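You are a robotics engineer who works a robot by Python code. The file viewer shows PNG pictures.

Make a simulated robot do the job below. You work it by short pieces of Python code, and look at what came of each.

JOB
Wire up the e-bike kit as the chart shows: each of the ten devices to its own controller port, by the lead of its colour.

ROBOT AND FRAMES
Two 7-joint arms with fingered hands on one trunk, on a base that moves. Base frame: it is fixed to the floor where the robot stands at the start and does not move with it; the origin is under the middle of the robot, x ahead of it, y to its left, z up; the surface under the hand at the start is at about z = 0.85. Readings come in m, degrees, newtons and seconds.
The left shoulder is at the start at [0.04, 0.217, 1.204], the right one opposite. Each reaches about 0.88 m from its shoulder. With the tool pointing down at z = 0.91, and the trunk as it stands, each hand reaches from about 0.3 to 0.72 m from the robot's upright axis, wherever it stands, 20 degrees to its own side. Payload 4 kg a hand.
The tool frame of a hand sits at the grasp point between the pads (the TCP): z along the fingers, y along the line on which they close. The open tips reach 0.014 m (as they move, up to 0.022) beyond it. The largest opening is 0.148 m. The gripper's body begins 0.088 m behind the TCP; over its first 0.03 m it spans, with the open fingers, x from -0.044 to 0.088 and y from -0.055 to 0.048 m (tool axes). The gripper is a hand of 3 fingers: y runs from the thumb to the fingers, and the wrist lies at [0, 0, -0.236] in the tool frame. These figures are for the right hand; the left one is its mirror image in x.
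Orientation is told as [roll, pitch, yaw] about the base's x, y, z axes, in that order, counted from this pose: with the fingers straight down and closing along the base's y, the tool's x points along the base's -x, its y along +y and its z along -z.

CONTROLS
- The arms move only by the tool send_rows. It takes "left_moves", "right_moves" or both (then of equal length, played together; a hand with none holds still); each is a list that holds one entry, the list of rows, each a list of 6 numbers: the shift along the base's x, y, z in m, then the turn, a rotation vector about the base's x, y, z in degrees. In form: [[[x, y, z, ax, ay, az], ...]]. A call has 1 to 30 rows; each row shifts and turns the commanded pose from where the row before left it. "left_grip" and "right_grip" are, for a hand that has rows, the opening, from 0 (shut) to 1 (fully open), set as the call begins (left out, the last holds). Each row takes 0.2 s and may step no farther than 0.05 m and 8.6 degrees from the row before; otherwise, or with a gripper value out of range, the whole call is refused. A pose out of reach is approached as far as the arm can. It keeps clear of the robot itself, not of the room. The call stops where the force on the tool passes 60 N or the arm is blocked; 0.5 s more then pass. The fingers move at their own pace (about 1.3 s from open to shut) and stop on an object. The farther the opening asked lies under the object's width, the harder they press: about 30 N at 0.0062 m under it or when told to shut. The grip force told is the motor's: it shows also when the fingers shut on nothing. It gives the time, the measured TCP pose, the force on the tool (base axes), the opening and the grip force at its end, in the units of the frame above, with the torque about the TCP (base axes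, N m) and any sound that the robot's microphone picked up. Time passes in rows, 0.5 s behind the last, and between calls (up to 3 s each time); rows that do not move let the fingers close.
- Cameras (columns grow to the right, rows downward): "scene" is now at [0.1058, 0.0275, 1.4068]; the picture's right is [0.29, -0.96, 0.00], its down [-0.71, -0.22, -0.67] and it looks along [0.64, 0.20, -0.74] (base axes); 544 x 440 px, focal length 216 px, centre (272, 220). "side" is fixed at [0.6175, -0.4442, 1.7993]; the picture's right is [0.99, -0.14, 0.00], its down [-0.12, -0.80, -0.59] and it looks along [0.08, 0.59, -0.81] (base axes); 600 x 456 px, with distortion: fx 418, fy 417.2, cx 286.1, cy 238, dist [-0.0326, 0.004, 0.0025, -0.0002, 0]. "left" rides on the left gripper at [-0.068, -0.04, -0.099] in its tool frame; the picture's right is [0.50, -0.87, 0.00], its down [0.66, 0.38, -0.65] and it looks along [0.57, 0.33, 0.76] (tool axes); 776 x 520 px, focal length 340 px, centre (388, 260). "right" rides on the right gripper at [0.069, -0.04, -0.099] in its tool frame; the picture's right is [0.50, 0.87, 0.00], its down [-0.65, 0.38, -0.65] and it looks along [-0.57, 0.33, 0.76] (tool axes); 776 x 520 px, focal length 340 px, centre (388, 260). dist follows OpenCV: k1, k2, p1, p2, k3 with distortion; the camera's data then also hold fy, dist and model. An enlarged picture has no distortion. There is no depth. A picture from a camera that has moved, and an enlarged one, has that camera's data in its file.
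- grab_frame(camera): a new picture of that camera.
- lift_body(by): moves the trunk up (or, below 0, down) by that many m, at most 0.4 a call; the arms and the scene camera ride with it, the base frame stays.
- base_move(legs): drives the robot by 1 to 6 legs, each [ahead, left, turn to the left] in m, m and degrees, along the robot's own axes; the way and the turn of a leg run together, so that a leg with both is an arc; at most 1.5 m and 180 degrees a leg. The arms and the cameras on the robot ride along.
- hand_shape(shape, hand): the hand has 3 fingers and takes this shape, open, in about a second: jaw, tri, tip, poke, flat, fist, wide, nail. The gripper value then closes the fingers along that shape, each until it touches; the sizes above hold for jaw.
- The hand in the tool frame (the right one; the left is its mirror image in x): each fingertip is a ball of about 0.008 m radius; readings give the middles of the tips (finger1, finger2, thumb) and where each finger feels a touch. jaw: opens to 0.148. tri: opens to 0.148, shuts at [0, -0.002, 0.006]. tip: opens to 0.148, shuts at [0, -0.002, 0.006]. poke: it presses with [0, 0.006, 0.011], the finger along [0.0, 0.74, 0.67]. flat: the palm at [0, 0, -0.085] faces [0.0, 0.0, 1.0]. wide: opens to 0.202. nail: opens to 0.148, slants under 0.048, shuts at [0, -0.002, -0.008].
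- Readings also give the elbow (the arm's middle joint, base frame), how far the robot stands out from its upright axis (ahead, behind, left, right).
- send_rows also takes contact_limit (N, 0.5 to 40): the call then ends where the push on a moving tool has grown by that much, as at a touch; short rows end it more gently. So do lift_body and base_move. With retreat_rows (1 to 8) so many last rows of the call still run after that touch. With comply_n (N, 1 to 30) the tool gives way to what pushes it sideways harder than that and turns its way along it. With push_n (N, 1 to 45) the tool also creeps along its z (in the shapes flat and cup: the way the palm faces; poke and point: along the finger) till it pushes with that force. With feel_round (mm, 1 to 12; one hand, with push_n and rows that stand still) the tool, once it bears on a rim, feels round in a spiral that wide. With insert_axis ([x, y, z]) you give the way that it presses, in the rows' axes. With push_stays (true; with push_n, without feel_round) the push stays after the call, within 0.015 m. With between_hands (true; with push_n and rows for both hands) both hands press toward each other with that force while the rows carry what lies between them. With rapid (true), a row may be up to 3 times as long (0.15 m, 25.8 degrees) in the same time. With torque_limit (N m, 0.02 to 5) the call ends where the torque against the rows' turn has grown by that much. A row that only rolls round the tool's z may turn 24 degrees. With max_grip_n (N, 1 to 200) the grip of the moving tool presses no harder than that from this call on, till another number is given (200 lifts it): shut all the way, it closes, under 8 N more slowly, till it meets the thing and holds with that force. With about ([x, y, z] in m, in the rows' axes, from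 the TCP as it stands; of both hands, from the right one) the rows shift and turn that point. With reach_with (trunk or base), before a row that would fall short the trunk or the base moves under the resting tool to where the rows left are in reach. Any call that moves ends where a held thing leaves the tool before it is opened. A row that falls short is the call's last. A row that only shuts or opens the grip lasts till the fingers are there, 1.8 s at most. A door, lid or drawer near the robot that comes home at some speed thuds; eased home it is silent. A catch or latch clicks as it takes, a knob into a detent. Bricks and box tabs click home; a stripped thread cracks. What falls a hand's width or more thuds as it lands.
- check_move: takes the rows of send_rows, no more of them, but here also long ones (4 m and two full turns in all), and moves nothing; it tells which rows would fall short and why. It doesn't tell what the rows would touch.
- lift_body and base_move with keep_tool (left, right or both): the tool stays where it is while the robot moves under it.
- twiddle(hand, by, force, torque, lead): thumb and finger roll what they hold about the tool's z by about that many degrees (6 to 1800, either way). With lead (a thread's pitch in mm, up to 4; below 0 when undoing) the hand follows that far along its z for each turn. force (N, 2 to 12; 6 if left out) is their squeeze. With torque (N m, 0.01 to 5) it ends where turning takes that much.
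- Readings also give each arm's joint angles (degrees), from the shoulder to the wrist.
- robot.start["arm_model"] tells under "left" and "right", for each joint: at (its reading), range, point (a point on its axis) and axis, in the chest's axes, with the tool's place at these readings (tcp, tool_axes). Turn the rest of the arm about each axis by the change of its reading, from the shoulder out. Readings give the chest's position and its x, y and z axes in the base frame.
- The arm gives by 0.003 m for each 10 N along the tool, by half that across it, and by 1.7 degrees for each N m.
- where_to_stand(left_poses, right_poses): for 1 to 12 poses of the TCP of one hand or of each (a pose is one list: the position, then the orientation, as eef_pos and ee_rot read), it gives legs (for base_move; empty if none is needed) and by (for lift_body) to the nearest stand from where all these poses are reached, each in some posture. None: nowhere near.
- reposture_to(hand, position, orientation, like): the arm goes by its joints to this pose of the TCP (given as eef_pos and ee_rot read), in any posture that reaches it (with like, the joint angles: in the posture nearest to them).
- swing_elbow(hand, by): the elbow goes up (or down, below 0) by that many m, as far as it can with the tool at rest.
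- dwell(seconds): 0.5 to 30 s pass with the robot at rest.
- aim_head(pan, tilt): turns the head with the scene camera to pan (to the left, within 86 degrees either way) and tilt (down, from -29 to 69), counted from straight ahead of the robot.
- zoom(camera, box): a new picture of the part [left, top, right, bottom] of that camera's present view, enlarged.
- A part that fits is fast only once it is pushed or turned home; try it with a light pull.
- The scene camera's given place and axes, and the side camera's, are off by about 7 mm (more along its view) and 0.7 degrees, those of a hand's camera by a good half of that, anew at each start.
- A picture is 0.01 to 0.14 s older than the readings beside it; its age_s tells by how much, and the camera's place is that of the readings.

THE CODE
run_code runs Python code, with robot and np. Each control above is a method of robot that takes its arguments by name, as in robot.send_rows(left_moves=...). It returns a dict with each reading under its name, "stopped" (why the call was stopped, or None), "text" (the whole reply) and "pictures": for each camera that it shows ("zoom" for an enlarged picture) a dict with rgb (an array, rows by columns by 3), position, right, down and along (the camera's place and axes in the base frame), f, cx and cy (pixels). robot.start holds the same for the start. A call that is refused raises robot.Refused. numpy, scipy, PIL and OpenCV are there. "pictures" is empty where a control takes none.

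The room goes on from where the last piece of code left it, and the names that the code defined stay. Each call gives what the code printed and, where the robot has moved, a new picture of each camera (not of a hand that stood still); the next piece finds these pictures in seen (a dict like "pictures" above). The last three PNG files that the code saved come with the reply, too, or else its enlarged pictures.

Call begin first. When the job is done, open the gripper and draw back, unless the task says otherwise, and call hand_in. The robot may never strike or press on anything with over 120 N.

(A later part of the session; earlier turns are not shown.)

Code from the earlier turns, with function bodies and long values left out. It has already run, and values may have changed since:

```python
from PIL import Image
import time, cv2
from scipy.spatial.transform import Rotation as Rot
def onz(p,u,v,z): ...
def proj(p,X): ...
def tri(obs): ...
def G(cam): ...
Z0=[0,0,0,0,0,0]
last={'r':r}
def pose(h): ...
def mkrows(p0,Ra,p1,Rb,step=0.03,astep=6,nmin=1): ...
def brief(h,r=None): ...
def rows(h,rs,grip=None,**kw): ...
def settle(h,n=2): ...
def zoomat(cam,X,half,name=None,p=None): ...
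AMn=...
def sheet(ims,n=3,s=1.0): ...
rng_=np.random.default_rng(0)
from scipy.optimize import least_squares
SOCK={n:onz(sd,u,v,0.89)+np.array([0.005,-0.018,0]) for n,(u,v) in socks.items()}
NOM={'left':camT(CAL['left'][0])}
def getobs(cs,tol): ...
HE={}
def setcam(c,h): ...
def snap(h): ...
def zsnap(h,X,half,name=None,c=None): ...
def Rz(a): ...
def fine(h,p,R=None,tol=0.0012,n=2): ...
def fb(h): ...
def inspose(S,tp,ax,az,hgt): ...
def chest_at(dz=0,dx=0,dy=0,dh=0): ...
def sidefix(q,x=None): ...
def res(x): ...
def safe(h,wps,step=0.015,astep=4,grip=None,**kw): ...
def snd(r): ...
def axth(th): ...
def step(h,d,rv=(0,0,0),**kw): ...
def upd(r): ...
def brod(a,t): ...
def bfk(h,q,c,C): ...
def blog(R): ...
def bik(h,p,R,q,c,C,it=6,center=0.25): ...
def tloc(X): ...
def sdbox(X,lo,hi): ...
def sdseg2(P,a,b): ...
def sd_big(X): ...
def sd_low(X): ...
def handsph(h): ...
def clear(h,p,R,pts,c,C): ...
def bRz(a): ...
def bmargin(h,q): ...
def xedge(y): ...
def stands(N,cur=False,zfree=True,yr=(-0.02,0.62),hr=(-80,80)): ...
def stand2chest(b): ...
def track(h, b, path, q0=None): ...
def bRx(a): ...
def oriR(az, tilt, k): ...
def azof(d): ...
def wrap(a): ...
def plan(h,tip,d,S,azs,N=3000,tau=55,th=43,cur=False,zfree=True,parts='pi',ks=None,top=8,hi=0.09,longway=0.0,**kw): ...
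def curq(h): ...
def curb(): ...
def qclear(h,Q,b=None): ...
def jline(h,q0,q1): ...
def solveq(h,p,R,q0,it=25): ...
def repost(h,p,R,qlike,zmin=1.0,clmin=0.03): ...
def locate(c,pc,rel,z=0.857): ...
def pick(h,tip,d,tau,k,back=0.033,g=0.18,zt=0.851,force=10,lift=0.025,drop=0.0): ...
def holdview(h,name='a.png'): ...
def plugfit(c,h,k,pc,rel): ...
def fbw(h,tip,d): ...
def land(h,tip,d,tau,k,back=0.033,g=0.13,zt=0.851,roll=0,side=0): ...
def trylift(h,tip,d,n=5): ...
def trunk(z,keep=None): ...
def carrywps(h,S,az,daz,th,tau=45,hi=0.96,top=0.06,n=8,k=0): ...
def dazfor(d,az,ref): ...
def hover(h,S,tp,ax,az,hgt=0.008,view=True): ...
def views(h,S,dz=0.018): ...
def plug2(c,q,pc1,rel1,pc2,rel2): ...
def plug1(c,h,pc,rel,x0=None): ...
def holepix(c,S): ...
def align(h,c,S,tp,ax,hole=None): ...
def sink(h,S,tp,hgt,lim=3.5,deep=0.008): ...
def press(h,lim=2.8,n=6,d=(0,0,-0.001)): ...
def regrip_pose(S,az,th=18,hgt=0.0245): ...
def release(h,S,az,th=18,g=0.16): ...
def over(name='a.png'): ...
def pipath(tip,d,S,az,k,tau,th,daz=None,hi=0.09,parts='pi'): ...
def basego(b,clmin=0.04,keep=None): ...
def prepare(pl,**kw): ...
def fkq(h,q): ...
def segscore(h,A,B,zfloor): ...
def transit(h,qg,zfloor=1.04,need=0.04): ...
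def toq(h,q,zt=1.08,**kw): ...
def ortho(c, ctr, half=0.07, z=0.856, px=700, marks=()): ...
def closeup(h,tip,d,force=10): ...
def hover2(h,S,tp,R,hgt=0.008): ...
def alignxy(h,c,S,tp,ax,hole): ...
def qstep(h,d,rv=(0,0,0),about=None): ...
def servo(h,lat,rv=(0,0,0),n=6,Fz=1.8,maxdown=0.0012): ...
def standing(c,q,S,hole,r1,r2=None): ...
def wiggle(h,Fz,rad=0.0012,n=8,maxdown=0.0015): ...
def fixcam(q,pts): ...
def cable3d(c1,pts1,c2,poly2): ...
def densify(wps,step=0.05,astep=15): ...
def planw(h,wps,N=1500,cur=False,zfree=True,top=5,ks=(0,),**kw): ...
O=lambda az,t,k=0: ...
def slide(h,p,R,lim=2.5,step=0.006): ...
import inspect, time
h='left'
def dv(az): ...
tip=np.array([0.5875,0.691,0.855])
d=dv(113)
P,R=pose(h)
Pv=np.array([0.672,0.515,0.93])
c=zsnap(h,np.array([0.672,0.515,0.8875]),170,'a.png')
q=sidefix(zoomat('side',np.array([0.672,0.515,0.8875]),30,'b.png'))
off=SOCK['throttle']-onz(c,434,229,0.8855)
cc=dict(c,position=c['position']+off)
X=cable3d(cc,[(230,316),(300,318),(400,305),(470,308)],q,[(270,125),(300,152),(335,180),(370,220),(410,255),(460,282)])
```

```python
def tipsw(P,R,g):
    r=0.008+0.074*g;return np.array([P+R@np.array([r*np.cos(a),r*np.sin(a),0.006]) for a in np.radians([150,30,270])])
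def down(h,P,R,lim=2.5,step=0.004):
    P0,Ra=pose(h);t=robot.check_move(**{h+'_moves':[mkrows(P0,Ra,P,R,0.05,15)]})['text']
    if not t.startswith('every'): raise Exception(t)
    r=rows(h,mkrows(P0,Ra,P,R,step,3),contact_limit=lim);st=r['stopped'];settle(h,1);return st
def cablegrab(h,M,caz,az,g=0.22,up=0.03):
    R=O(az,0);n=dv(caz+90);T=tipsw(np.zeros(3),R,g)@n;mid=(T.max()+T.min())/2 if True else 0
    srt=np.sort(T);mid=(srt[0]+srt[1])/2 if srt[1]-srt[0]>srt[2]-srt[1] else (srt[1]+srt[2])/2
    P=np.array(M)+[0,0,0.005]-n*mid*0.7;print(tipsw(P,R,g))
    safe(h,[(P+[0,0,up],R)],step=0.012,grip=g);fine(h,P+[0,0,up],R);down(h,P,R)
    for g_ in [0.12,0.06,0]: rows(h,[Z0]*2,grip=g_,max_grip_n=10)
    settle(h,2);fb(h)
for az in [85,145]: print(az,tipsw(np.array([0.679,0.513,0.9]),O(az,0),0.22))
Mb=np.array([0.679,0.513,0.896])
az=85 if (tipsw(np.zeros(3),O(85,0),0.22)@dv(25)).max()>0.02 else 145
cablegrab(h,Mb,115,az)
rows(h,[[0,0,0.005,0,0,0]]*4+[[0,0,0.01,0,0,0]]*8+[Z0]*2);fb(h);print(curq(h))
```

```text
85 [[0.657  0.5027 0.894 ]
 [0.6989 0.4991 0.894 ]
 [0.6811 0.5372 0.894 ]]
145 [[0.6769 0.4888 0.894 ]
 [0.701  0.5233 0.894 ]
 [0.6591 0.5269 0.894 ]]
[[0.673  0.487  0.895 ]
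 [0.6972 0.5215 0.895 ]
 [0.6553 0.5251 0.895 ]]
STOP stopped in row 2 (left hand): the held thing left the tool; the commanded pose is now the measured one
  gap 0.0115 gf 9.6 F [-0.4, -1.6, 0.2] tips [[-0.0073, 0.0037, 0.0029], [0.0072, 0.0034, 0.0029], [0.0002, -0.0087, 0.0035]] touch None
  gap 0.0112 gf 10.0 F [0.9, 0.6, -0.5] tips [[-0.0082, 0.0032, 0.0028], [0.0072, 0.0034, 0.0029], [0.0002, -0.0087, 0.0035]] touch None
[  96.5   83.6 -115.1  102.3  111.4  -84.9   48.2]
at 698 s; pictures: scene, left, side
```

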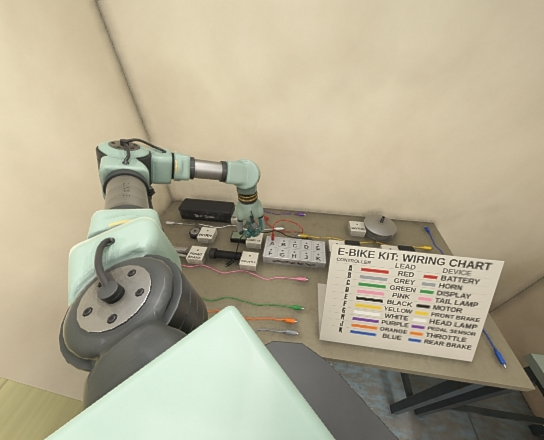

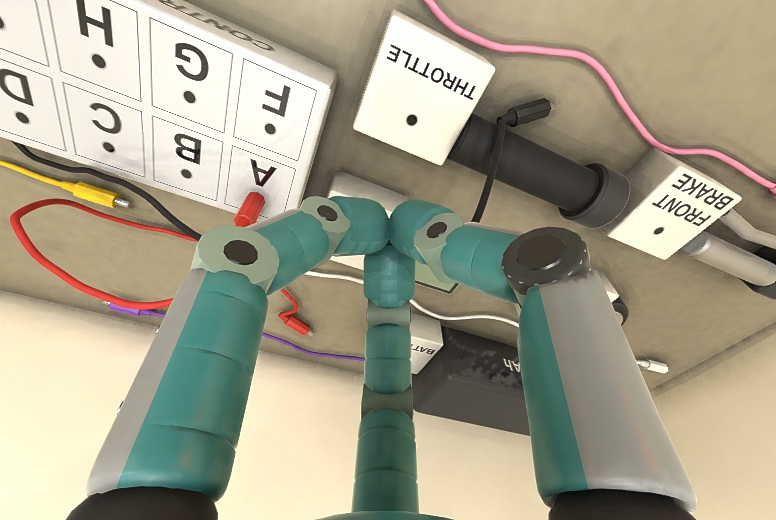

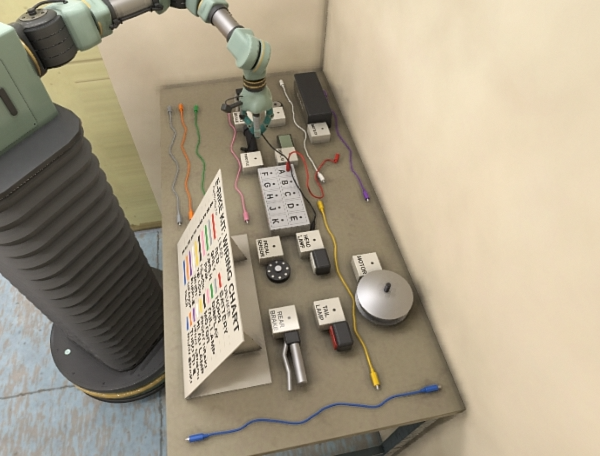

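```python
R=O(145,0)
wp=[(np.array([0.69,0.47,1.07]),R),(np.array([0.71,0.40,1.14]),R),(np.array([0.78,0.31,1.19]),R),(np.array([0.84,0.28,1.22]),R),(np.array([0.86,0.28,1.27]),R)]
safe(h,wp,step=0.012,contact_limit=4);brief(h);fb(h);print(curq(h));upd(robot.dwell(seconds=2))
q=sidefix(zoomat('side',np.array([0.85,0.28,1.03]),110,'a.png'))
```

```text
Traceback (most recent call last):
  File "code119", line 3, in <module>
    safe(h,wp,step=0.012,contact_limit=4);brief(h);fb(h);print(curq(h));upd(robot.dwell(seconds=2))
    ~~~~^^^^^^^^^^^^^^^^^^^^^^^^^^^^^^^^^
  File "code33", line 23, in safe
    if not t.startswith('every'): raise Exception(t)
                                  ^^^^^^^^^^^^^^^^^^
Exception: left hand would fall short: row 10, 11, 12 (row 10: the arm is stretched; short by 0.01 m and 0.0 degrees; no clear posture reaches the last pose from here; it does with the base 0.1 m ahead and 0.0 to the left; it does with the tool turned by [5.0, -30.0, 0.0] degrees about the base axes; with reach_with the robot looks for a place from which the rows are in reach)
left fingertips at the last pose, as now bent (base frame): [[0.858, 0.271, 1.267], [0.868, 0.284, 1.267], [0.853, 0.285, 1.266]]
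at 698 s; pictures: scene, side
```

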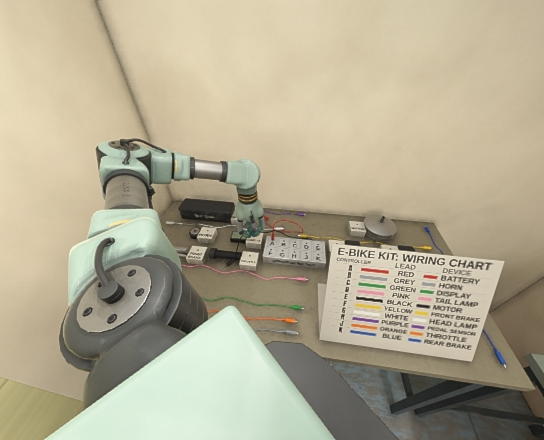

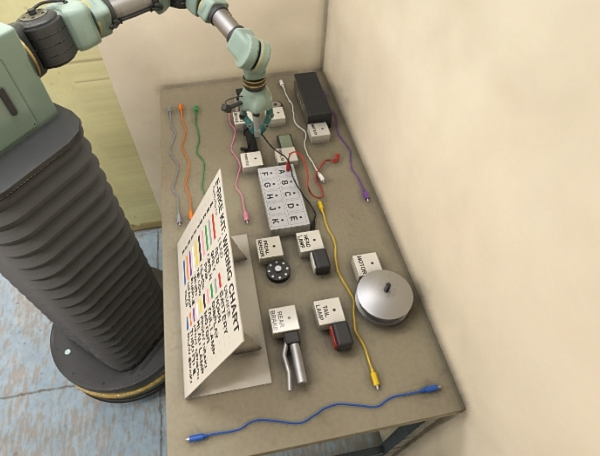

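```python
wp=[(np.array([0.69,0.47,1.07]),O(145,5)),(np.array([0.71,0.40,1.14]),O(150,20)),(np.array([0.78,0.31,1.19]),O(155,35)),(np.array([0.84,0.28,1.22]),O(160,45)),(np.array([0.85,0.28,1.27]),O(160,50))]
safe(h,wp,step=0.012,contact_limit=4);brief(h);fb(h);print(curq(h));upd(robot.dwell(seconds=2))
q=sidefix(zoomat('side',np.array([0.85,0.28,1.03]),110,'a.png'))
```

```text
left t 716.4 pos [0.852, 0.2793, 1.2708] rot [50.2, 0.1, -110.0] F [-0.6, -0.4, -0.5] gap 0.0112 gf 10.1 stop None
  gap 0.0112 gf 10.1 F [-0.6, -0.4, -0.5] tips [[-0.0082, 0.0032, 0.0028], [0.0072, 0.0034, 0.0029], [0.0002, -0.0087, 0.0035]] touch None
[ 110.2   60.7 -102.4   95.7   79.5  -77.9   83.6]
at 718 s; pictures: scene, left, side, a.png
```

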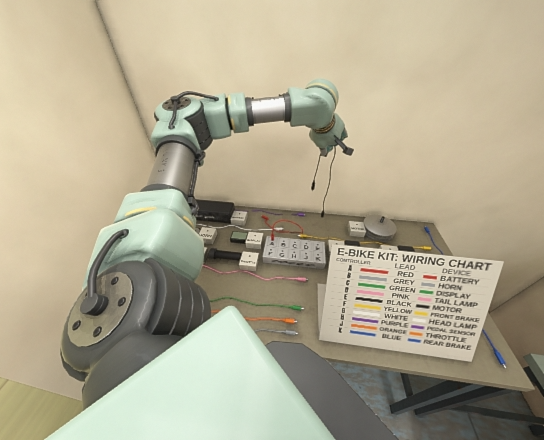

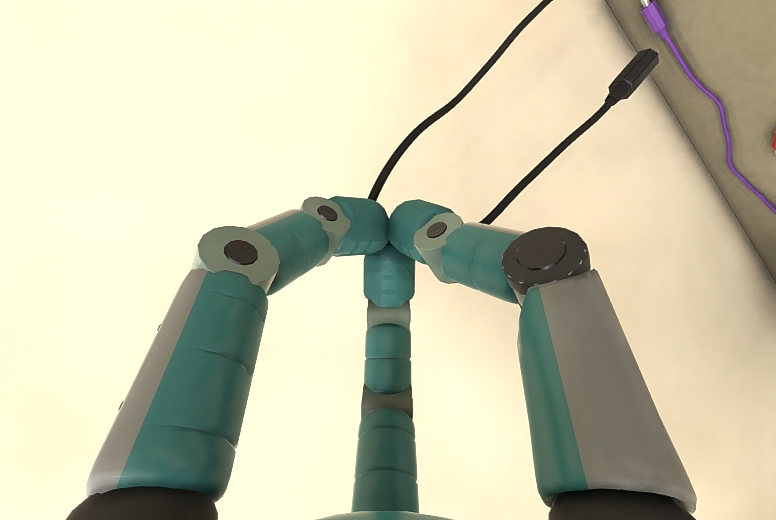

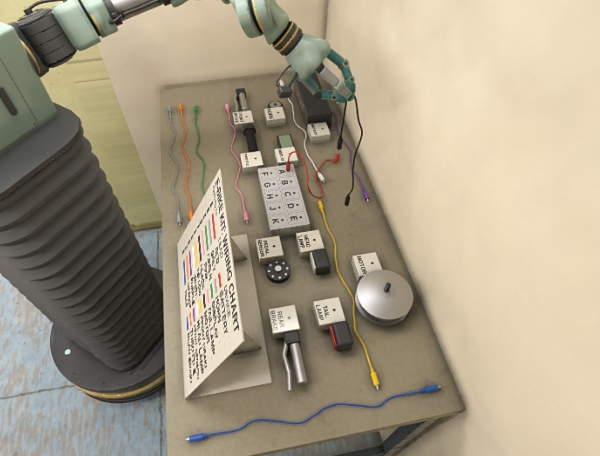

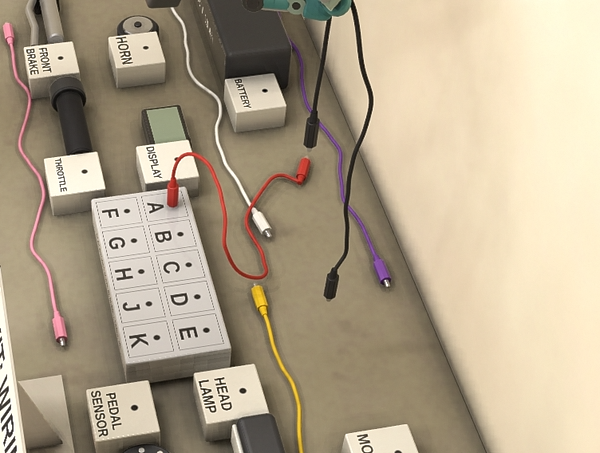

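```python
c=snap('left');sc_=G('scene');P,R=pose('left')
print(tri([(c,657,52),(q,309,153)])[0]-P,tri([(sc_,313,191),(q,309,153)])[0]-P,tri([(sc_,322,216),(q,329,301)])[0]-P)
print(NOM,HE)
def spheres(h,q,b):
    c_,C_=stand2chest(b);p,R,pts,_=bfk(h,q,c_,C_);big,fin=handsph(h);Sx=np.vstack([big,fin])
    X=p[:,None]+np.einsum('nij,kj->nki',R,Sx[:,:3]);S_,E,W=pts[:,1],pts[:,3],pts[:,5]
    A=np.stack([W+(E-W)*t for t in [0.25,0.5,0.75,1]]+[E+(S_-E)*t for t in [0.3,0.6]],1)
    return np.concatenate([X,A],1),np.r_[Sx[:,3],[0.06,0.055,0.06,0.085,0.07,0.07]]
def mutual(ql,qr,b):
    X,r1=spheres('left',ql,b);Y,r2=spheres('right',qr,b)
    return (np.linalg.norm(X[:,:,None]-Y[:,None],axis=-1)-r1[:,None]-r2[None]).min((1,2))
oth=lambda h:'right' if h=='left' else 'left'
def bdv(az): return np.c_[np.cos(np.radians(az)),np.sin(np.radians(az)),np.zeros(len(az))]
# reach survey: near-upright insertion at every socket, either hand
for n in ['battery','horn','display','fbrake','throttle','head','pedal','motor','tail','rbrake','C','E','F','K']:
    out=[]
    for hh in ['left','right']:
        for th in [5,25]:
            N=1500;b=stands(N,yr=(-0.02,0.68));az=rng_.uniform(0,360,N);Ri=oriR(az,th,0);S=np.array(SOCK[n])
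            sc,mg,cl,QS=track(hh,b,[(np.tile(S+[0,0,0.09],(N,1)),Ri),(np.tile(S+[0,0,0.028],(N,1)),Ri)])
            i=sc.argmax();out.append('%s%d n=%d mg%d cl%.3f az%d b%s'%(hh[0],th,(sc>12).sum(),mg[i],cl[i],az[i],b[i].round(2)) if sc[i]>0 else '%s%d none'%(hh[0],th))
    print(n,' | '.join(out))
```

```text
[ 0.0125  0.0373 -0.1968] [ 0.0147  0.0419 -0.1983] [ 0.0403 -0.0158 -0.3438]
{'left': (array([-0.0696, -0.0402, -0.0998]), array([[ 0.5002,  0.6556,  0.5656],
       [-0.8659,  0.3786,  0.3269],
       [ 0.0002, -0.6533,  0.7571]]))} {'left': (array([-0.0688, -0.0397, -0.0984]), array([[ 0.4983,  0.6577,  0.5649],
       [-0.867 ,  0.3738,  0.3296],
       [ 0.0057, -0.654 ,  0.7565]]))}
battery l5 n=14 mg38 cl0.047 az151 b[  0.06   0.61 -76.76   1.19] | l25 n=65 mg44 cl0.061 az187 b[ -0.     0.55 -72.25   1.22] | r5 n=9 mg23 cl0.050 az172 b[ 0.07  0.57 56.7   1.24] | r25 n=33 mg47 cl0.064 az197 b[ 0.06  0.57 45.68  1.24]
horn l5 n=188 mg52 cl0.100 az90 b[  0.07   0.62 -60.64   1.09] | l25 n=150 mg52 cl0.092 az184 b[ -0.05   0.51 -42.04   1.12] | r5 n=85 mg52 cl0.097 az289 b[ 0.07  0.53 73.59  1.29] | r25 n=89 mg58 cl0.095 az233 b[ 0.06  0.63 35.96  1.3 ]
display l5 n=239 mg56 cl0.106 az171 b[  0.07   0.45 -32.26   1.33] | l25 n=230 mg62 cl0.095 az130 b[  0.04   0.41 -28.34   1.29] | r5 n=124 mg50 cl0.106 az274 b[-0.    0.49 70.2   1.31] | r25 n=98 mg47 cl0.095 az144 b[-0.05  0.55 67.53  1.02]
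fbrake l5 n=275 mg54 cl0.106 az213 b[ -0.02   0.3  -50.03   1.15] | l25 n=302 mg56 cl0.096 az159 b[ 0.05  0.29 -4.    1.22] | r5 n=175 mg55 cl0.106 az256 b[ 0.03  0.47 54.51  1.32] | r25 n=169 mg52 cl0.096 az7 b[ 0.02  0.55 76.32  1.29]
throttle l5 n=486 mg55 cl0.106 az203 b[ 0.08  0.23 -5.35  1.31] | l25 n=374 mg62 cl0.096 az200 b[ -0.01   0.08 -14.36   1.21] | r5 n=187 mg47 cl0.098 az321 b[-0.03  0.63 26.8   1.29] | r25 n=184 mg54 cl0.096 az87 b[-0.11  0.62 74.49  1.07]
head l5 n=136 mg50 cl0.104 az337 b[  0.08   0.29 -67.84   1.29] | l25 n=122 mg58 cl0.084 az126 b[  0.07   0.59 -74.33   1.16] | r5 n=91 mg50 cl0.104 az77 b[ 0.08  0.27 60.78  1.31] | r25 n=69 mg50 cl0.091 az96 b[ 0.07  0.49 52.05  1.22]
pedal l5 n=155 mg40 cl0.054 az2 b[  0.07   0.33 -62.24   1.13] | l25 n=116 mg54 cl0.074 az0 b[  0.09   0.02 -44.61   1.31] | r5 n=130 mg45 cl0.050 az37 b[-0.01  0.12 71.73  1.24] | r25 n=81 mg44 cl0.073 az348 b[ 0.    0.18 74.68  1.33]
motor l5 n=4 mg17 cl0.040 az243 b[  0.08   0.13 -67.65   1.28] | l25 n=6 mg40 cl0.061 az182 b[  0.08   0.16 -77.51   1.27] | r5 n=2 mg12 cl0.042 az127 b[ 0.08  0.24 67.55  1.31] | r25 n=11 mg33 cl0.048 az179 b[ 0.07  0.29 63.14  1.18]
tail l5 n=28 mg47 cl0.073 az152 b[  0.03   0.19 -79.97   1.3 ] | l25 n=21 mg52 cl0.071 az127 b[  0.06   0.14 -65.35   1.31] | r5 n=51 mg42 cl0.063 az122 b[ 0.08  0.21 37.84  1.32] | r25 n=48 mg44 cl0.060 az49 b[ 0.08  0.14 67.71  1.24]
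rbrake l5 n=45 mg48 cl0.053 az8 b[  0.08   0.26 -65.15   1.33] | l25 n=23 mg44 cl0.061 az312 b[  0.04   0.08 -73.01   1.29] | r5 n=70 mg40 cl0.053 az17 b[ 0.03  0.36 59.2   1.33] | r25 n=56 mg56 cl0.073 az349 b[ 0.06 -0.02 61.    1.29]
C l5 n=293 mg57 cl0.098 az142 b[  0.02   0.25 -53.45   1.31] | l25 n=263 mg56 cl0.096 az71 b[  0.06   0.6  -69.33   1.22] | r5 n=115 mg54 cl0.107 az222 b[ 0.06  0.67 56.55  1.15] | r25 n=122 mg48 cl0.076 az94 b[ 0.06  0.67 72.65  1.13]
E l5 n=230 mg51 cl0.083 az136 b[  0.08   0.23 -33.01   1.33] | l25 n=201 mg59 cl0.097 az78 b[  0.06   0.45 -65.7    1.31] | r5 n=132 mg52 cl0.095 az294 b[ 0.09  0.07 70.45  1.31] | r25 n=100 mg59 cl0.097 az93 b[ 0.07  0.6  73.24  1.07]
F l5 n=393 mg53 cl0.107 az96 b[  0.09   0.04 -20.03   1.31] | l25 n=366 mg57 cl0.097 az63 b[  0.02   0.43 -47.96   1.15] | r5 n=167 mg53 cl0.101 az298 b[ 0.04  0.21 78.7   1.32] | r25 n=133 mg52 cl0.081 az340 b[ 0.07  0.32 72.47  1.27]
K l5 n=287 mg52 cl0.077 az74 b[  0.05   0.43 -58.34   1.32] | l25 n=154 mg58 cl0.083 az88 b[  0.01   0.57 -69.68   1.24] | r5 n=172 mg47 cl0.078 az27 b[ 0.05  0.24 62.5   1.3 ] | r25 n=103 mg47 cl0.062 az108 b[ 0.04  0.61 60.11  1.  ]
at 718 s; pictures: none, as the robot has not moved
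```

```python
def randq(h,N):
    m=AMn[h];q=m['rg'][:,0]+(m['rg'][:,1]-m['rg'][:,0])*rng_.uniform(0.15,0.85,(N,7));q[:,0]=rng_.uniform(30,120,N);q[:,1]=rng_.uniform(0,70,N);q[:,2]=rng_.uniform(-130,-20,N);return q
def mkb(x):
    return np.c_[xedge(x['by'])-0.295-x['bx'],x['by'],x['bh'],x['bz']]
def optim(bounds,build,fixed={},N=1200,iters=7,elite=30,show=3,mgcap=38):
    # build(x)-> steps:[dict(b=..,left=(P,R),right=(P,R))], extra score ; fixed: arm-> start joints (else free posture)
    K=list(bounds);lo=np.array([bounds[k][0] for k in K],float);hi=np.array([bounds[k][1] for k in K],float)
    X=rng_.uniform(lo,hi,(N*2,len(K)));Q0={};sig=0.22
    for it in range(iters):
        n=len(X);x={k:X[:,i] for i,k in enumerate(K)};steps,extra=build(x)
        q={a:(np.tile(fixed[a],(n,1)) if a in fixed else Q0.get(a)) for a in ['left','right']};first={}
        mg=np.full(n,99.);cl=np.full(n,1.);mu=np.full(n,1.);err=np.zeros(n);QS={a:[] for a in q}
        for j,s in enumerate(steps):
            b=s['b'];c_,C_=stand2chest(b)
            for a in q:
                if a in s:
                    p,R=s[a];p=np.broadcast_to(p,(n,3));R=np.broadcast_to(R,(n,3,3));new=a not in first and a not in fixed
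                    if q[a] is None: q[a]=randq(a,n)
                    qn,e,pts=bik(a,p,R,q[a],c_,C_,it=(22 if it==0 else 12) if new else 7)
                    if not new: err+=np.maximum(np.abs(qn-q[a]).max(1)-55,0)*0.001
                    q[a]=qn;first.setdefault(a,qn);err=np.maximum(err,e)
                    mg=np.minimum(mg,bmargin(a,qn));cl=np.minimum(cl,clear(a,p,R,pts,c_,C_)+s.get('allow',0))
                QS[a].append(q[a])
            if q['left'] is not None and q['right'] is not None: mu=np.minimum(mu,mutual(q['left'],q['right'],b))
        sc=np.minimum.reduce([np.minimum(mg,mgcap),cl*700,mu*600+3])+0.1*np.minimum(mg,45)+40*np.minimum(cl,0.06)+40*np.minimum(mu,0.06)-np.maximum(err-0.001,0)*1500+extra
        o=np.argsort(-sc)
        if it==iters-1: break
        idx=np.r_[o[:elite],rng_.choice(o[:elite],N-elite)];Xn=X[idx]+(np.arange(N)>=elite)[:,None]*rng_.normal(size=(N,len(K)))*(hi-lo)*sig*rng_.uniform(0.15,1,(N,1))*(rng_.uniform(size=(N,len(K)))<0.6)
        X=np.clip(Xn,lo,hi);Q0={a:v[idx] for a,v in first.items()};sig*=0.8
    i=o[0];res=dict(x={k:float(X[i,j]) for j,k in enumerate(K)},sc=sc[i],steps=[])
    for j,s in enumerate(steps):
        d_=dict(b=s['b'][i])
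        for a in q:
            if a in s: d_[a]=(np.broadcast_to(s[a][0],(n,3))[i],np.broadcast_to(s[a][1],(n,3,3))[i])
            if QS[a][j] is not None: d_['q'+a]=QS[a][j][i]
        res['steps'].append(d_)
    print('score %.1f mg %.0f cl %.3f mu %.3f err %.4f'%(sc[i],mg[i],cl[i],mu[i],err[i]),'b',steps[-1]['b'][i].round(3),{k:round(v,2) for k,v in res['x'].items()})
    for a in q:
        if a in first: print('  ',a,first[a][i].round(0),q[a][i].round(0))
    return res
def gpose(Xg,az,th):
    R=oriR(az,th,0);return Xg-R[:,:,2]*0.006,R
BB=dict(bx=(0,0.15),by=(0.0,0.68),bh=(-45,45),bz=(1.05,1.333))
S=np.array(SOCK['E']);Gh='right';Hh='left'
def build(x):
    b=mkb(x);n=len(b);Xg=np.c_[x['gx'],x['gy'],x['gz']];X1=Xg+[0,0,0.315];RH=oriR(x['haz'],x['ht'],0)
    X2=np.c_[x['hx'],x['hy'],x['hz']];RH2=oriR(x['haz2'],x['ht2'],0);W=bdv(x['gaz']);Pg=gpose(Xg,x['gaz'],25)
    X3=X2.copy();Xg2=X2-[0,0,0.17];Pg2=gpose(Xg2,x['gaz2'],25)
    st=[dict(b=b,**{Hh:(X1,RH),Gh:(Pg[0]+W*0.08,Pg[1])}),dict(b=b,**{Gh:Pg}),dict(b=b,**{Hh:(X2,RH2),Gh:gpose(np.tile(S+[0,0,0.10],(n,1)),x['iaz'],15)}),
        dict(b=b,**{Gh:gpose(np.tile(S+[0,0,0.022],(n,1)),x['iaz'],15)}),dict(b=b,**{Gh:(Pg2[0]+bdv(x['gaz2'])*0.08,Pg2[1])}),dict(b=b,**{Gh:Pg2})]
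    ex=-np.maximum(np.linalg.norm(X2-S-[0,0,0.05],axis=1)-0.27,0)*600-0.03*(np.abs(x['gaz']-x['iaz'])+np.abs(x['gaz2']-x['iaz'])+np.abs(x['haz']-x['haz2']))
    return st,ex
t0=time.time()
R2=optim(dict(BB,gx=(0.5,0.8),gy=(0.33,0.6),gz=(1.0,1.1),haz=(90,220),ht=(20,85),hx=(0.6,0.9),hy=(0.3,0.6),hz=(1.13,1.25),haz2=(60,220),ht2=(20,90),gaz=(120,330),iaz=(120,330),gaz2=(120,330)),build,iters=9);print(time.time()-t0)
```

```text
score 7.6 mg 30 cl 0.013 mu 0.005 err 0.0000 b [ 0.075  0.357 12.359  1.333] {'bx': 0.0, 'by': 0.36, 'bh': 12.36, 'bz': 1.33, 'gx': 0.62, 'gy': 0.47, 'gz': 1.08, 'haz': 133.82, 'ht': 45.64, 'hx': 0.71, 'hy': 0.34, 'hz': 1.16, 'haz2': 121.13, 'ht2': 47.84, 'gaz': 275.47, 'iaz': 251.8, 'gaz2': 290.09}
   left [101.  28. -64.  95. 120. -90.  40.] [ 74.   7. -64.  74.  97. -72.   7.]
   right [ 74.  34. -73.  93. 116. -92.   0.] [  66.   24.  -60.   56.  118. -104.  -40.]
13.614741325378418
at 718 s; pictures: none, as the robot has not moved
```

```python
def build(x):
    b=mkb(x);n=len(b);Xg=np.c_[x['gx'],x['gy'],x['gz']];X1=Xg+[0,0,0.315];RH=oriR(x['haz'],x['ht'],0)
    X2=np.c_[x['hx'],x['hy'],x['hz']];W=bdv(x['gaz']);Pg=gpose(Xg,x['gaz'],25)
    st=[dict(b=b,**{Hh:(X1,RH),Gh:(Pg[0]+W*0.08,Pg[1])}),dict(b=b,**{Gh:Pg}),dict(b=b,**{Hh:(X2,RH),Gh:gpose(np.tile(S+[0,0,0.10],(n,1)),x['iaz'],10)}),
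        dict(b=b,**{Gh:gpose(np.tile(S+[0,0,0.022],(n,1)),x['iaz'],10)})]
    ex=-np.maximum(np.linalg.norm(X2-S-[0,0,0.05],axis=1)-0.26,0)*600-0.03*(np.abs(x['gaz']-x['iaz']))
    return st,ex
for i in range(2):
    R2=optim(dict(BB,bh=(-30,60),gx=(0.45,0.8),gy=(0.33,0.7),gz=(1.0,1.1),haz=(90,220),ht=(20,85),hx=(0.6,0.9),hy=(0.3,0.6),hz=(1.08,1.25),gaz=(120,360),iaz=(120,360)),build,iters=10)
    if i==0: R2a=R2
```

```text
score 37.6 mg 33 cl 0.052 mu 0.046 err 0.0000 b [ 0.068  0.34  22.504  1.333] {'bx': 0.01, 'by': 0.34, 'bh': 22.5, 'bz': 1.33, 'gx': 0.69, 'gy': 0.51, 'gz': 1.1, 'haz': 137.18, 'ht': 55.39, 'hx': 0.68, 'hy': 0.45, 'hz': 1.09, 'gaz': 291.4, 'iaz': 278.29}
   left [ 95.  10. -52.  66. 113. -86.  15.] [ 59.  12. -61.  85.  79. -60.  10.]
   right [ 89.  28. -91.  56. -94.  91.  88.] [  74.   37.  -96.   51. -103.   78.   93.]
score 35.9 mg 31 cl 0.063 mu 0.044 err 0.0000 b [ 0.079  0.237 21.457  1.314] {'bx': 0.0, 'by': 0.24, 'bh': 21.46, 'bz': 1.31, 'gx': 0.69, 'gy': 0.47, 'gz': 1.04, 'haz': 120.56, 'ht': 50.88, 'hx': 0.68, 'hy': 0.41, 'hz': 1.14, 'gaz': 215.98, 'iaz': 183.42}
   left [  91.    8.  -35.   49.  125. -113.   -2.] [ 63.   9. -37.  71. 106. -96. -10.]
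   right [ 101.   17. -116.  100. -128.   68. -121.] [  83.   24. -113.   61. -112.   70. -140.]
at 718 s; pictures: none, as the robot has not moved
```

```python
PL=R2a;st=PL['steps']
safe('left',[(np.array([0.78,0.38,1.36]),O(150,52)),st[0]['left']],step=0.012);brief('left')
basego(st[0]['b'],keep='left');brief('left');print(curq('left'),curq('right'));fb('left')
t_,C_=NOM['left'];cr=G('right');P,R=pose('right')
Cw=Rot.from_matrix(np.array([cr['right'],cr['down'],cr['along']]).T).as_matrix();print(R.T@(cr['position']-P),R.T@Cw)
Mx=np.diag([-1,1,1]);print(Mx@t_,Mx@C_@Mx)
```

```text
left t 724.9 pos [0.6943, 0.5117, 1.4155] rot [55.1, 0.2, -133.0] F [0.9, 0.1, -0.2] gap 0.0112 gf 9.8 stop None
right cl 0.146 z 1.555
base [ 0.0611  0.3442 22.1     1.3308] None
left t 734.0 pos [0.6947, 0.5053, 1.4165] rot [55.4, -0.2, -133.5] F [0.7, -0.8, -0.7] gap 0.0112 gf 10.2 stop None
[108.9  13.6 -81.3  63.  131.5 -65.1   3. ] [ 168.    31.4 -127.3   78.3 -100.1  157.2   60.4]
  gap 0.0112 gf 10.2 F [0.7, -0.8, -0.7] tips [[-0.0082, 0.0032, 0.0028], [0.0072, 0.0034, 0.0029], [0.0002, -0.0087, 0.0035]] touch None
[ 0.0684 -0.0399 -0.0992] [[ 0.4982 -0.6564 -0.5665]
 [ 0.8671  0.3765  0.3262]
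 [-0.0008 -0.6538  0.7567]]
[ 0.0696 -0.0402 -0.0998] [[ 0.5002 -0.6556 -0.5656]
 [ 0.8659  0.3786  0.3269]
 [-0.0002 -0.6533  0.7571]]
at 734 s; pictures: scene, right, left, side
```

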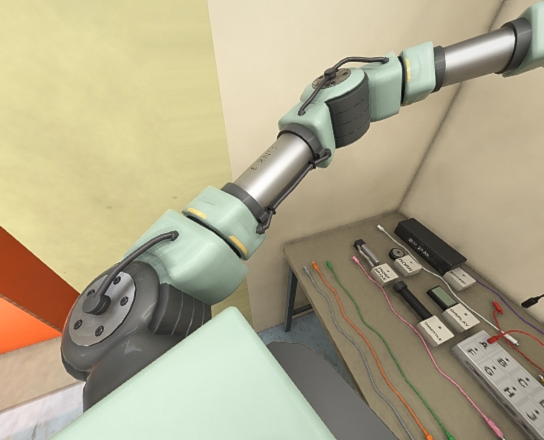

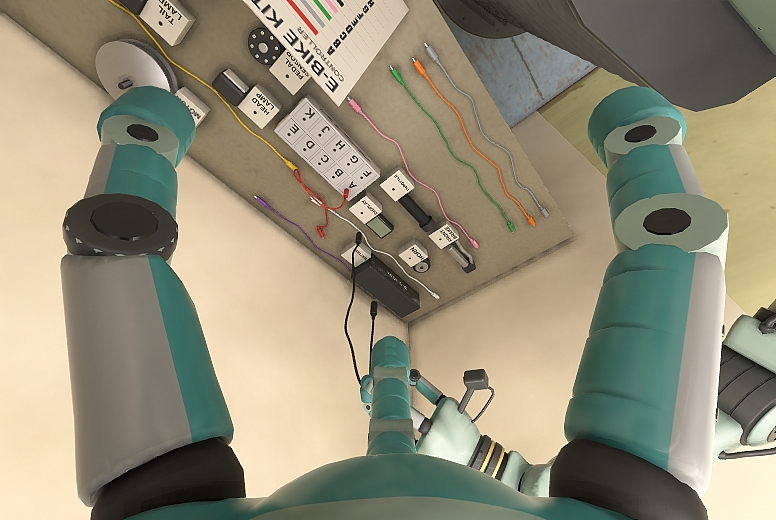

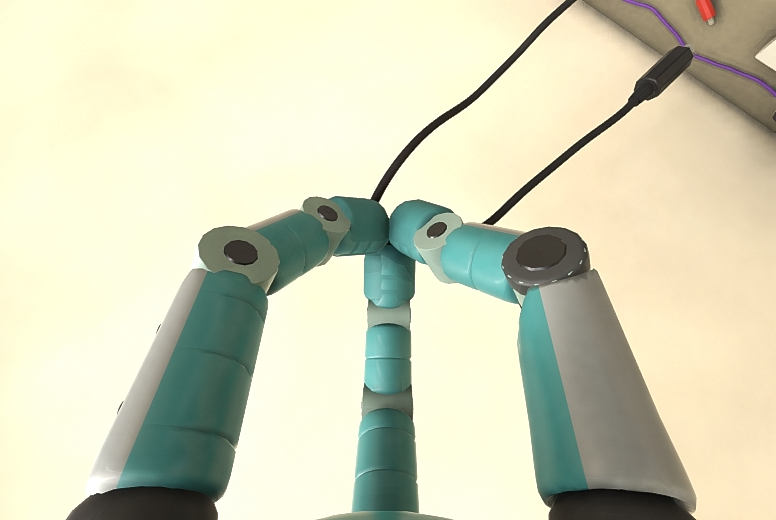

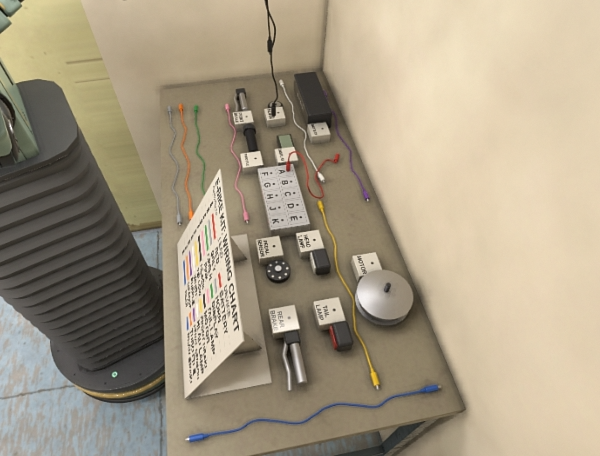

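```python
NOM['right']=(Mx@t_,Mx@C_@Mx);HE['right']=NOM['right']
upd(robot.aim_head(pan=0,tilt=35))
h='right';qg,e=solveq(h,np.array([0.74,0.30,1.08]),O(278,10),st[2]['qright']);print(qg,e)
transit(h,qg)
cs=[]
for P,R in [([0.74,0.32,1.0],O(278,10)),([0.73,0.33,0.98],O(315,5)),([0.75,0.36,1.0],O(250,25)),([0.76,0.33,1.0],O(215,15)),([0.76,0.32,0.98],O(190,20)),([0.73,0.30,0.96],O(240,5)),([0.72,0.33,1.02],O(290,25))]:
    P=np.array(P);qq,e=solveq(h,P,R,curq(h));cl=qclear(h,qq[None])[0][0]
    if e>0.002 or cl<0.03: print('skip',P,e,cl);continue
    try: safe(h,[(P,R)],step=0.015,astep=5,grip=0.7)
    except Exception as ex: print(ex);continue
    settle(h,2);cs.append(snap(h))
obs=getobs(cs,0.012);print(len(cs),len(obs))
ims=[]
for i,c in enumerate(cs):
    im=c['rgb'].copy()
    for o in obs:
        if o[0]==i: cv2.circle(im,(int(o[2]),int(o[3])),10,(255,0,0),2);cv2.putText(im,o[1],(int(o[2])+10,int(o[3])),0,0.6,(255,0,0),2)
    ims.append(im)
im=sheet(ims,3,0.6);(im if hasattr(im,'save') else Image.fromarray(im)).save('a.png')
```

```text
[  91.6144   40.1343  -97.733    66.8918 -106.4449   93.4315  101.3552] 2.4467516954552176e-09
transit score 0.055 [[92.0, 40.0, -98.0, 67.0, -106.0, 93.0, 101.0]]
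skip [0.76 0.33 1.  ] 1.0508719560930878e-07 0.02030408159021342
skip [0.76 0.32 0.98] 0.1121528608861273 0.0022842067143142714
5 41
at 755 s; pictures: scene, right, side, a.png
```

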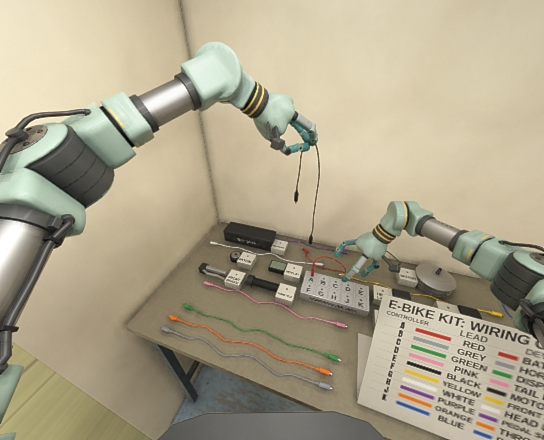

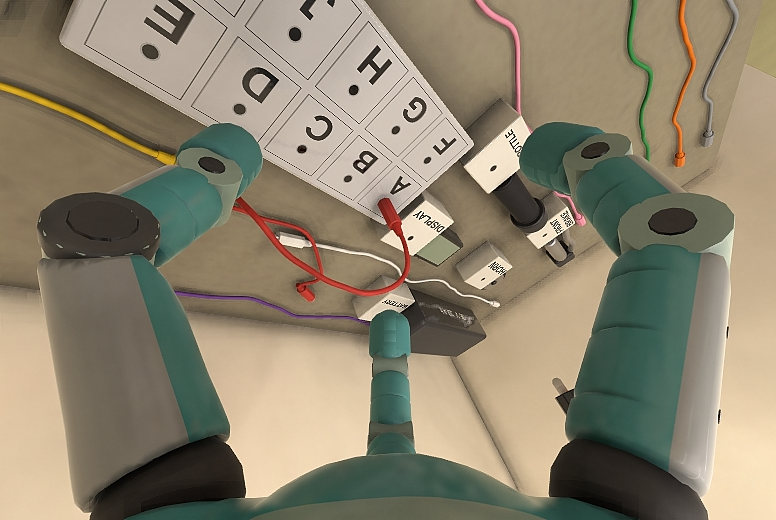

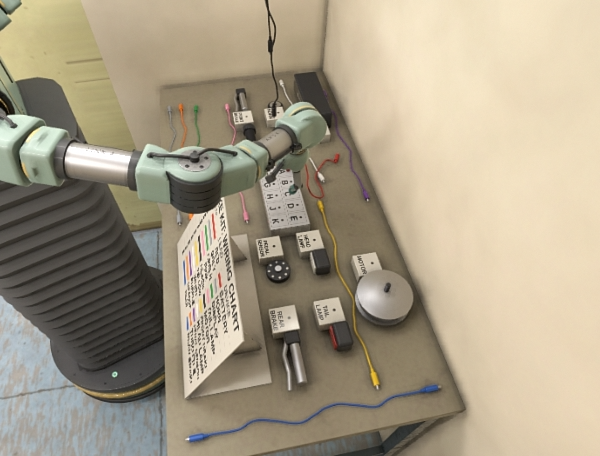

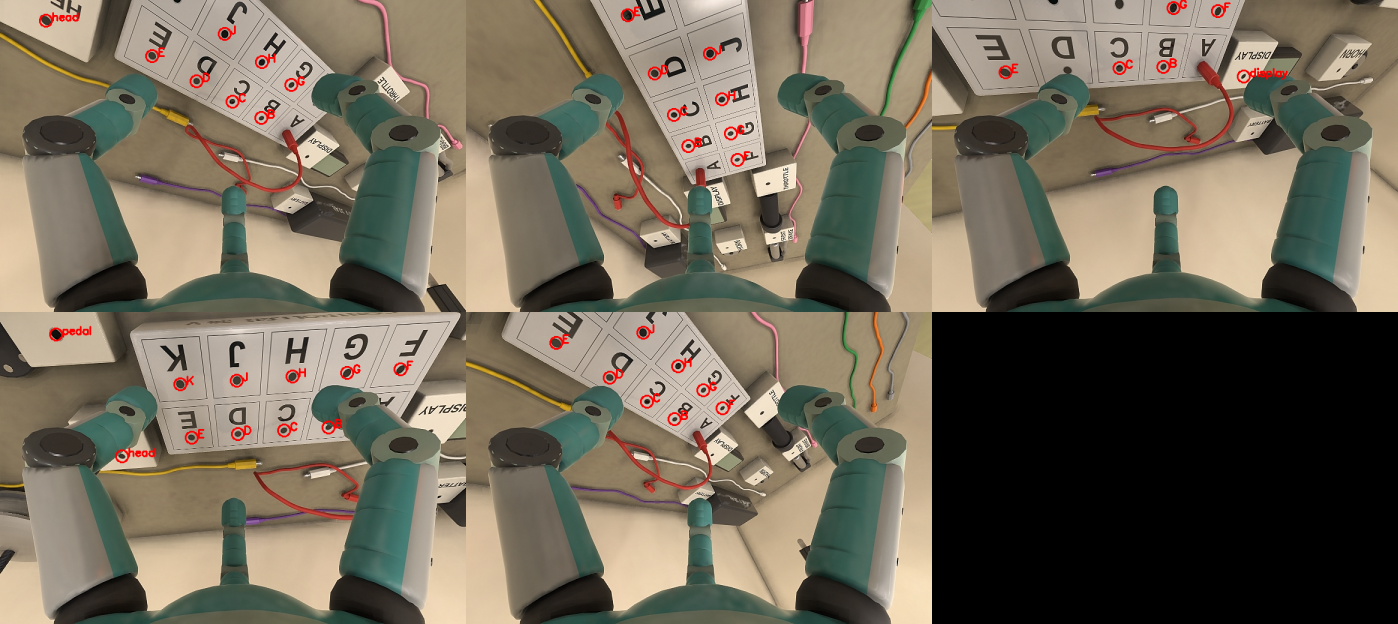

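```python
def calib(h,cs,obs):
    t0,C0=NOM[h];nv=len(cs);obs=[o for o in obs if o[1] not in ('head','pedal')]
    def res(x):
        t=t0+x[:3];C=C0@Rot.from_rotvec(x[3:6]).as_matrix();dv_=x[10:].reshape(-1,6);out=[]
        for i,n,u,v in obs:
            c=cs[i];Rr=Rot.from_rotvec(dv_[i,3:]).as_matrix()@c['R'];X=Rz(x[9])@(np.array(SOCK[n])-[0.73,0.35,0])+[0.73,0.35,0]+x[6:9]
            q=(Rr@C).T@(X-(c['P']+dv_[i,:3]+Rr@t));out+=[(388+339.7*q[0]/q[2]-u)/0.5,(260+339.7*q[1]/q[2]-v)/0.5]
        return np.r_[out,(dv_[:,:3]/0.0004).ravel(),(dv_[:,3:]/0.0015).ravel(),x[:3]/0.003,x[3:6]/0.007,x[6:9]/[0.005,0.005,0.001],x[9]/0.5]
    s=least_squares(res,np.zeros(10+6*nv),loss='soft_l1',x_scale=0.001);x=s.x;e=res(x)[:2*len(obs)]*0.5
    print('rms',np.sqrt((e**2).mean()),'dt',x[:3],'rot',np.degrees(x[3:6]),'map',x[6:10]);print((x[10:].reshape(-1,6)*[1000,1000,1000,57.3,57.3,57.3]).round(2))
    return (t0+x[:3],C0@Rot.from_rotvec(x[3:6]).as_matrix()),x[6:10]
HE['right'],mo=calib('right',cs,obs)
for c in cs: setcam(c,'right')
for i,n,u,v in obs:
    if n in('head','pedal'): print(n,onz(cs[i],u,v,0.8855)-mo[:3])
# go to the pre-grasp pose
sc_=G('scene');Image.fromarray(cv2.resize(sc_['rgb'],None,fx=2,fy=2)).save('c.png')
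Pg,Rg=st[0]['right'];print(Pg)
safe('right',[(np.array([0.73,0.36,1.10]),O(290,25)),(Pg+[0.01,-0.02,0],Rg)],grip=0.55);brief('right')
c=snap('right');q=sidefix(zoomat('side',np.array([0.71,0.51,1.1]),40,'b.png'));c=zsnap('right',np.array([0.71,0.51,1.1]),200,'a.png')
```

```text
rms 0.20004841718464145 dt [-0.0006 -0.0009 -0.0031] rot [-0.3479  0.1441  0.1139] map [-0.0005  0.     -0.0009  0.0885]
[[ 0.58  0.16  0.04  0.02 -0.03 -0.02]
 [-0.33 -0.26 -0.34 -0.01  0.02 -0.03]
 [-0.2   0.44  0.    0.01  0.03  0.01]
 [-0.35 -0.35  0.04 -0.01  0.02  0.01]
 [ 1.02  0.04  0.41  0.03 -0.05  0.01]]
head [0.7858 0.1877 0.8864]
pedal [0.6771 0.1845 0.8864]
head [0.7865 0.1889 0.8864]
[0.7244 0.4328 1.1053]
right t 758.0 pos [0.7344, 0.4133, 1.106] rot [24.9, 0.1, 21.1] F [-0.6, -0.1, -0.2] gap 0.081 gf 0.1 stop None
at 758 s; pictures: scene, right, side, c.png, b.png, a.png
```

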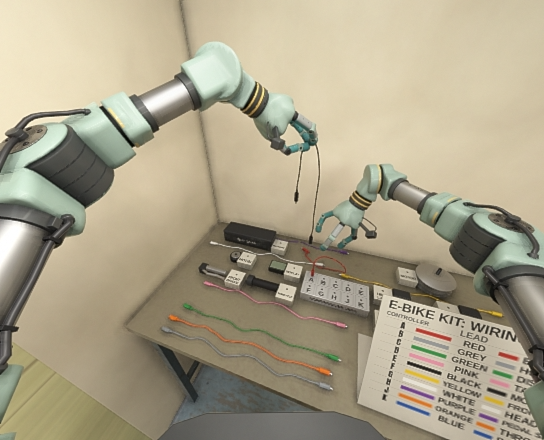

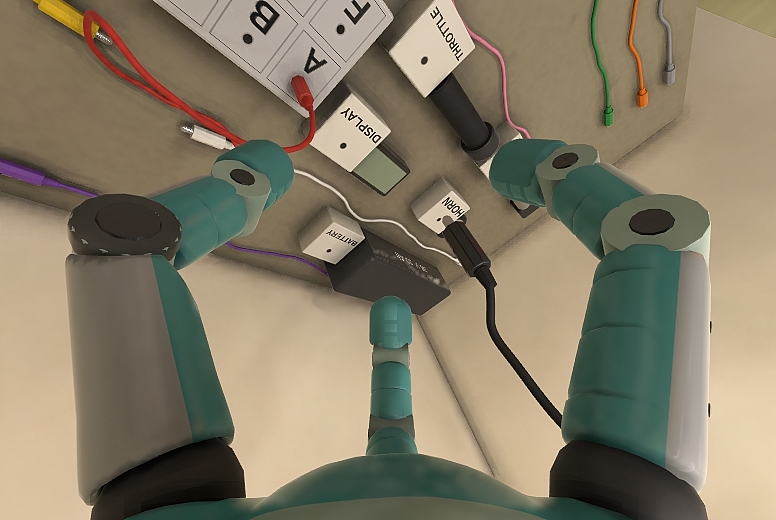

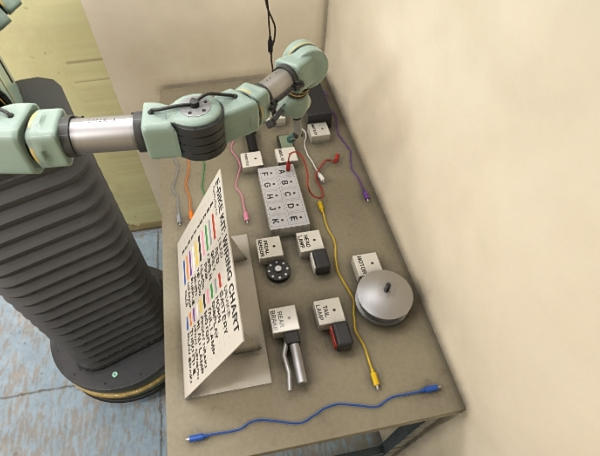

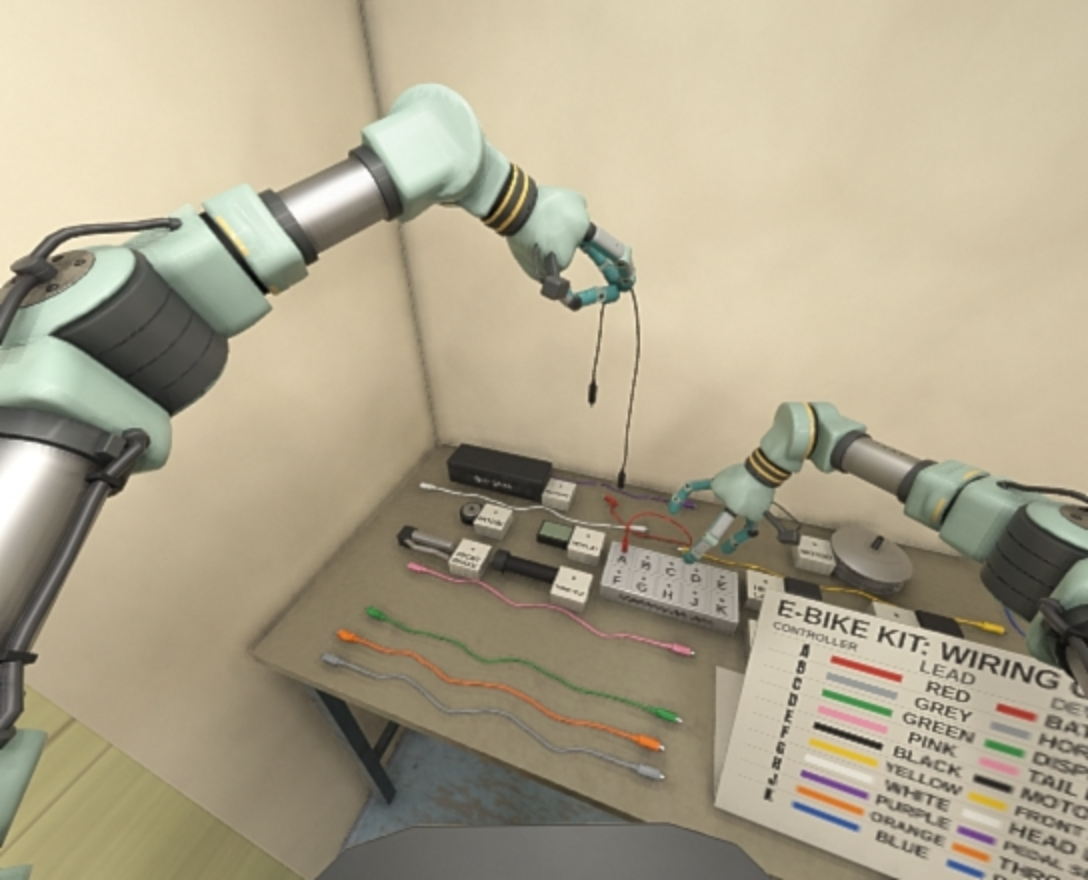

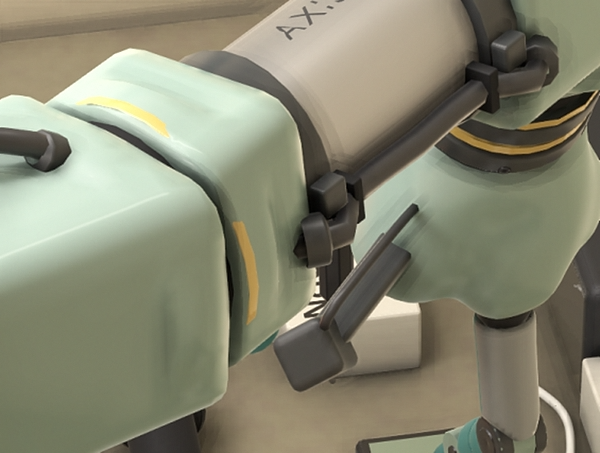

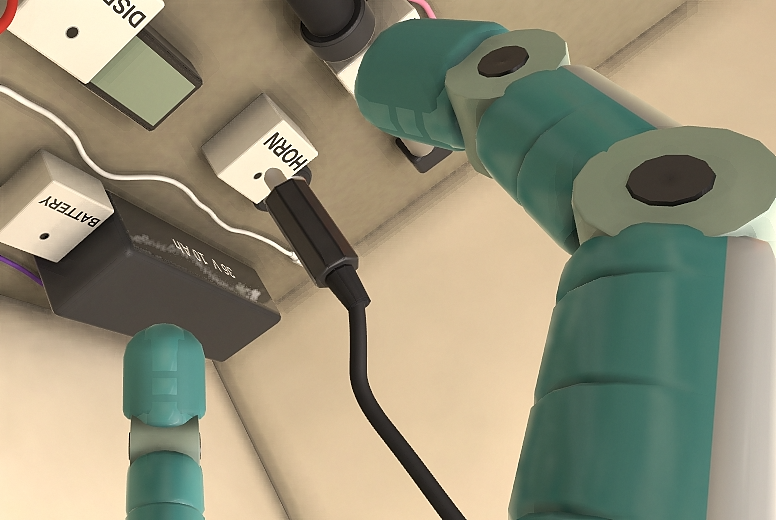

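```python
c1=c;P,R=pose('right')
safe('right',[(P+[-0.045,0.005,0.0],R)]);settle('right',1);c2=zsnap('right',np.array([0.71,0.51,1.1]),200,'a.png')
print(tri([(c1,272,177),(seen['scene'],311,244)]))
```

```text
(array([0.7222, 0.4744, 1.0765]), [0.0032, 0.0032])
at 760 s; pictures: scene, right, side, a.png
```

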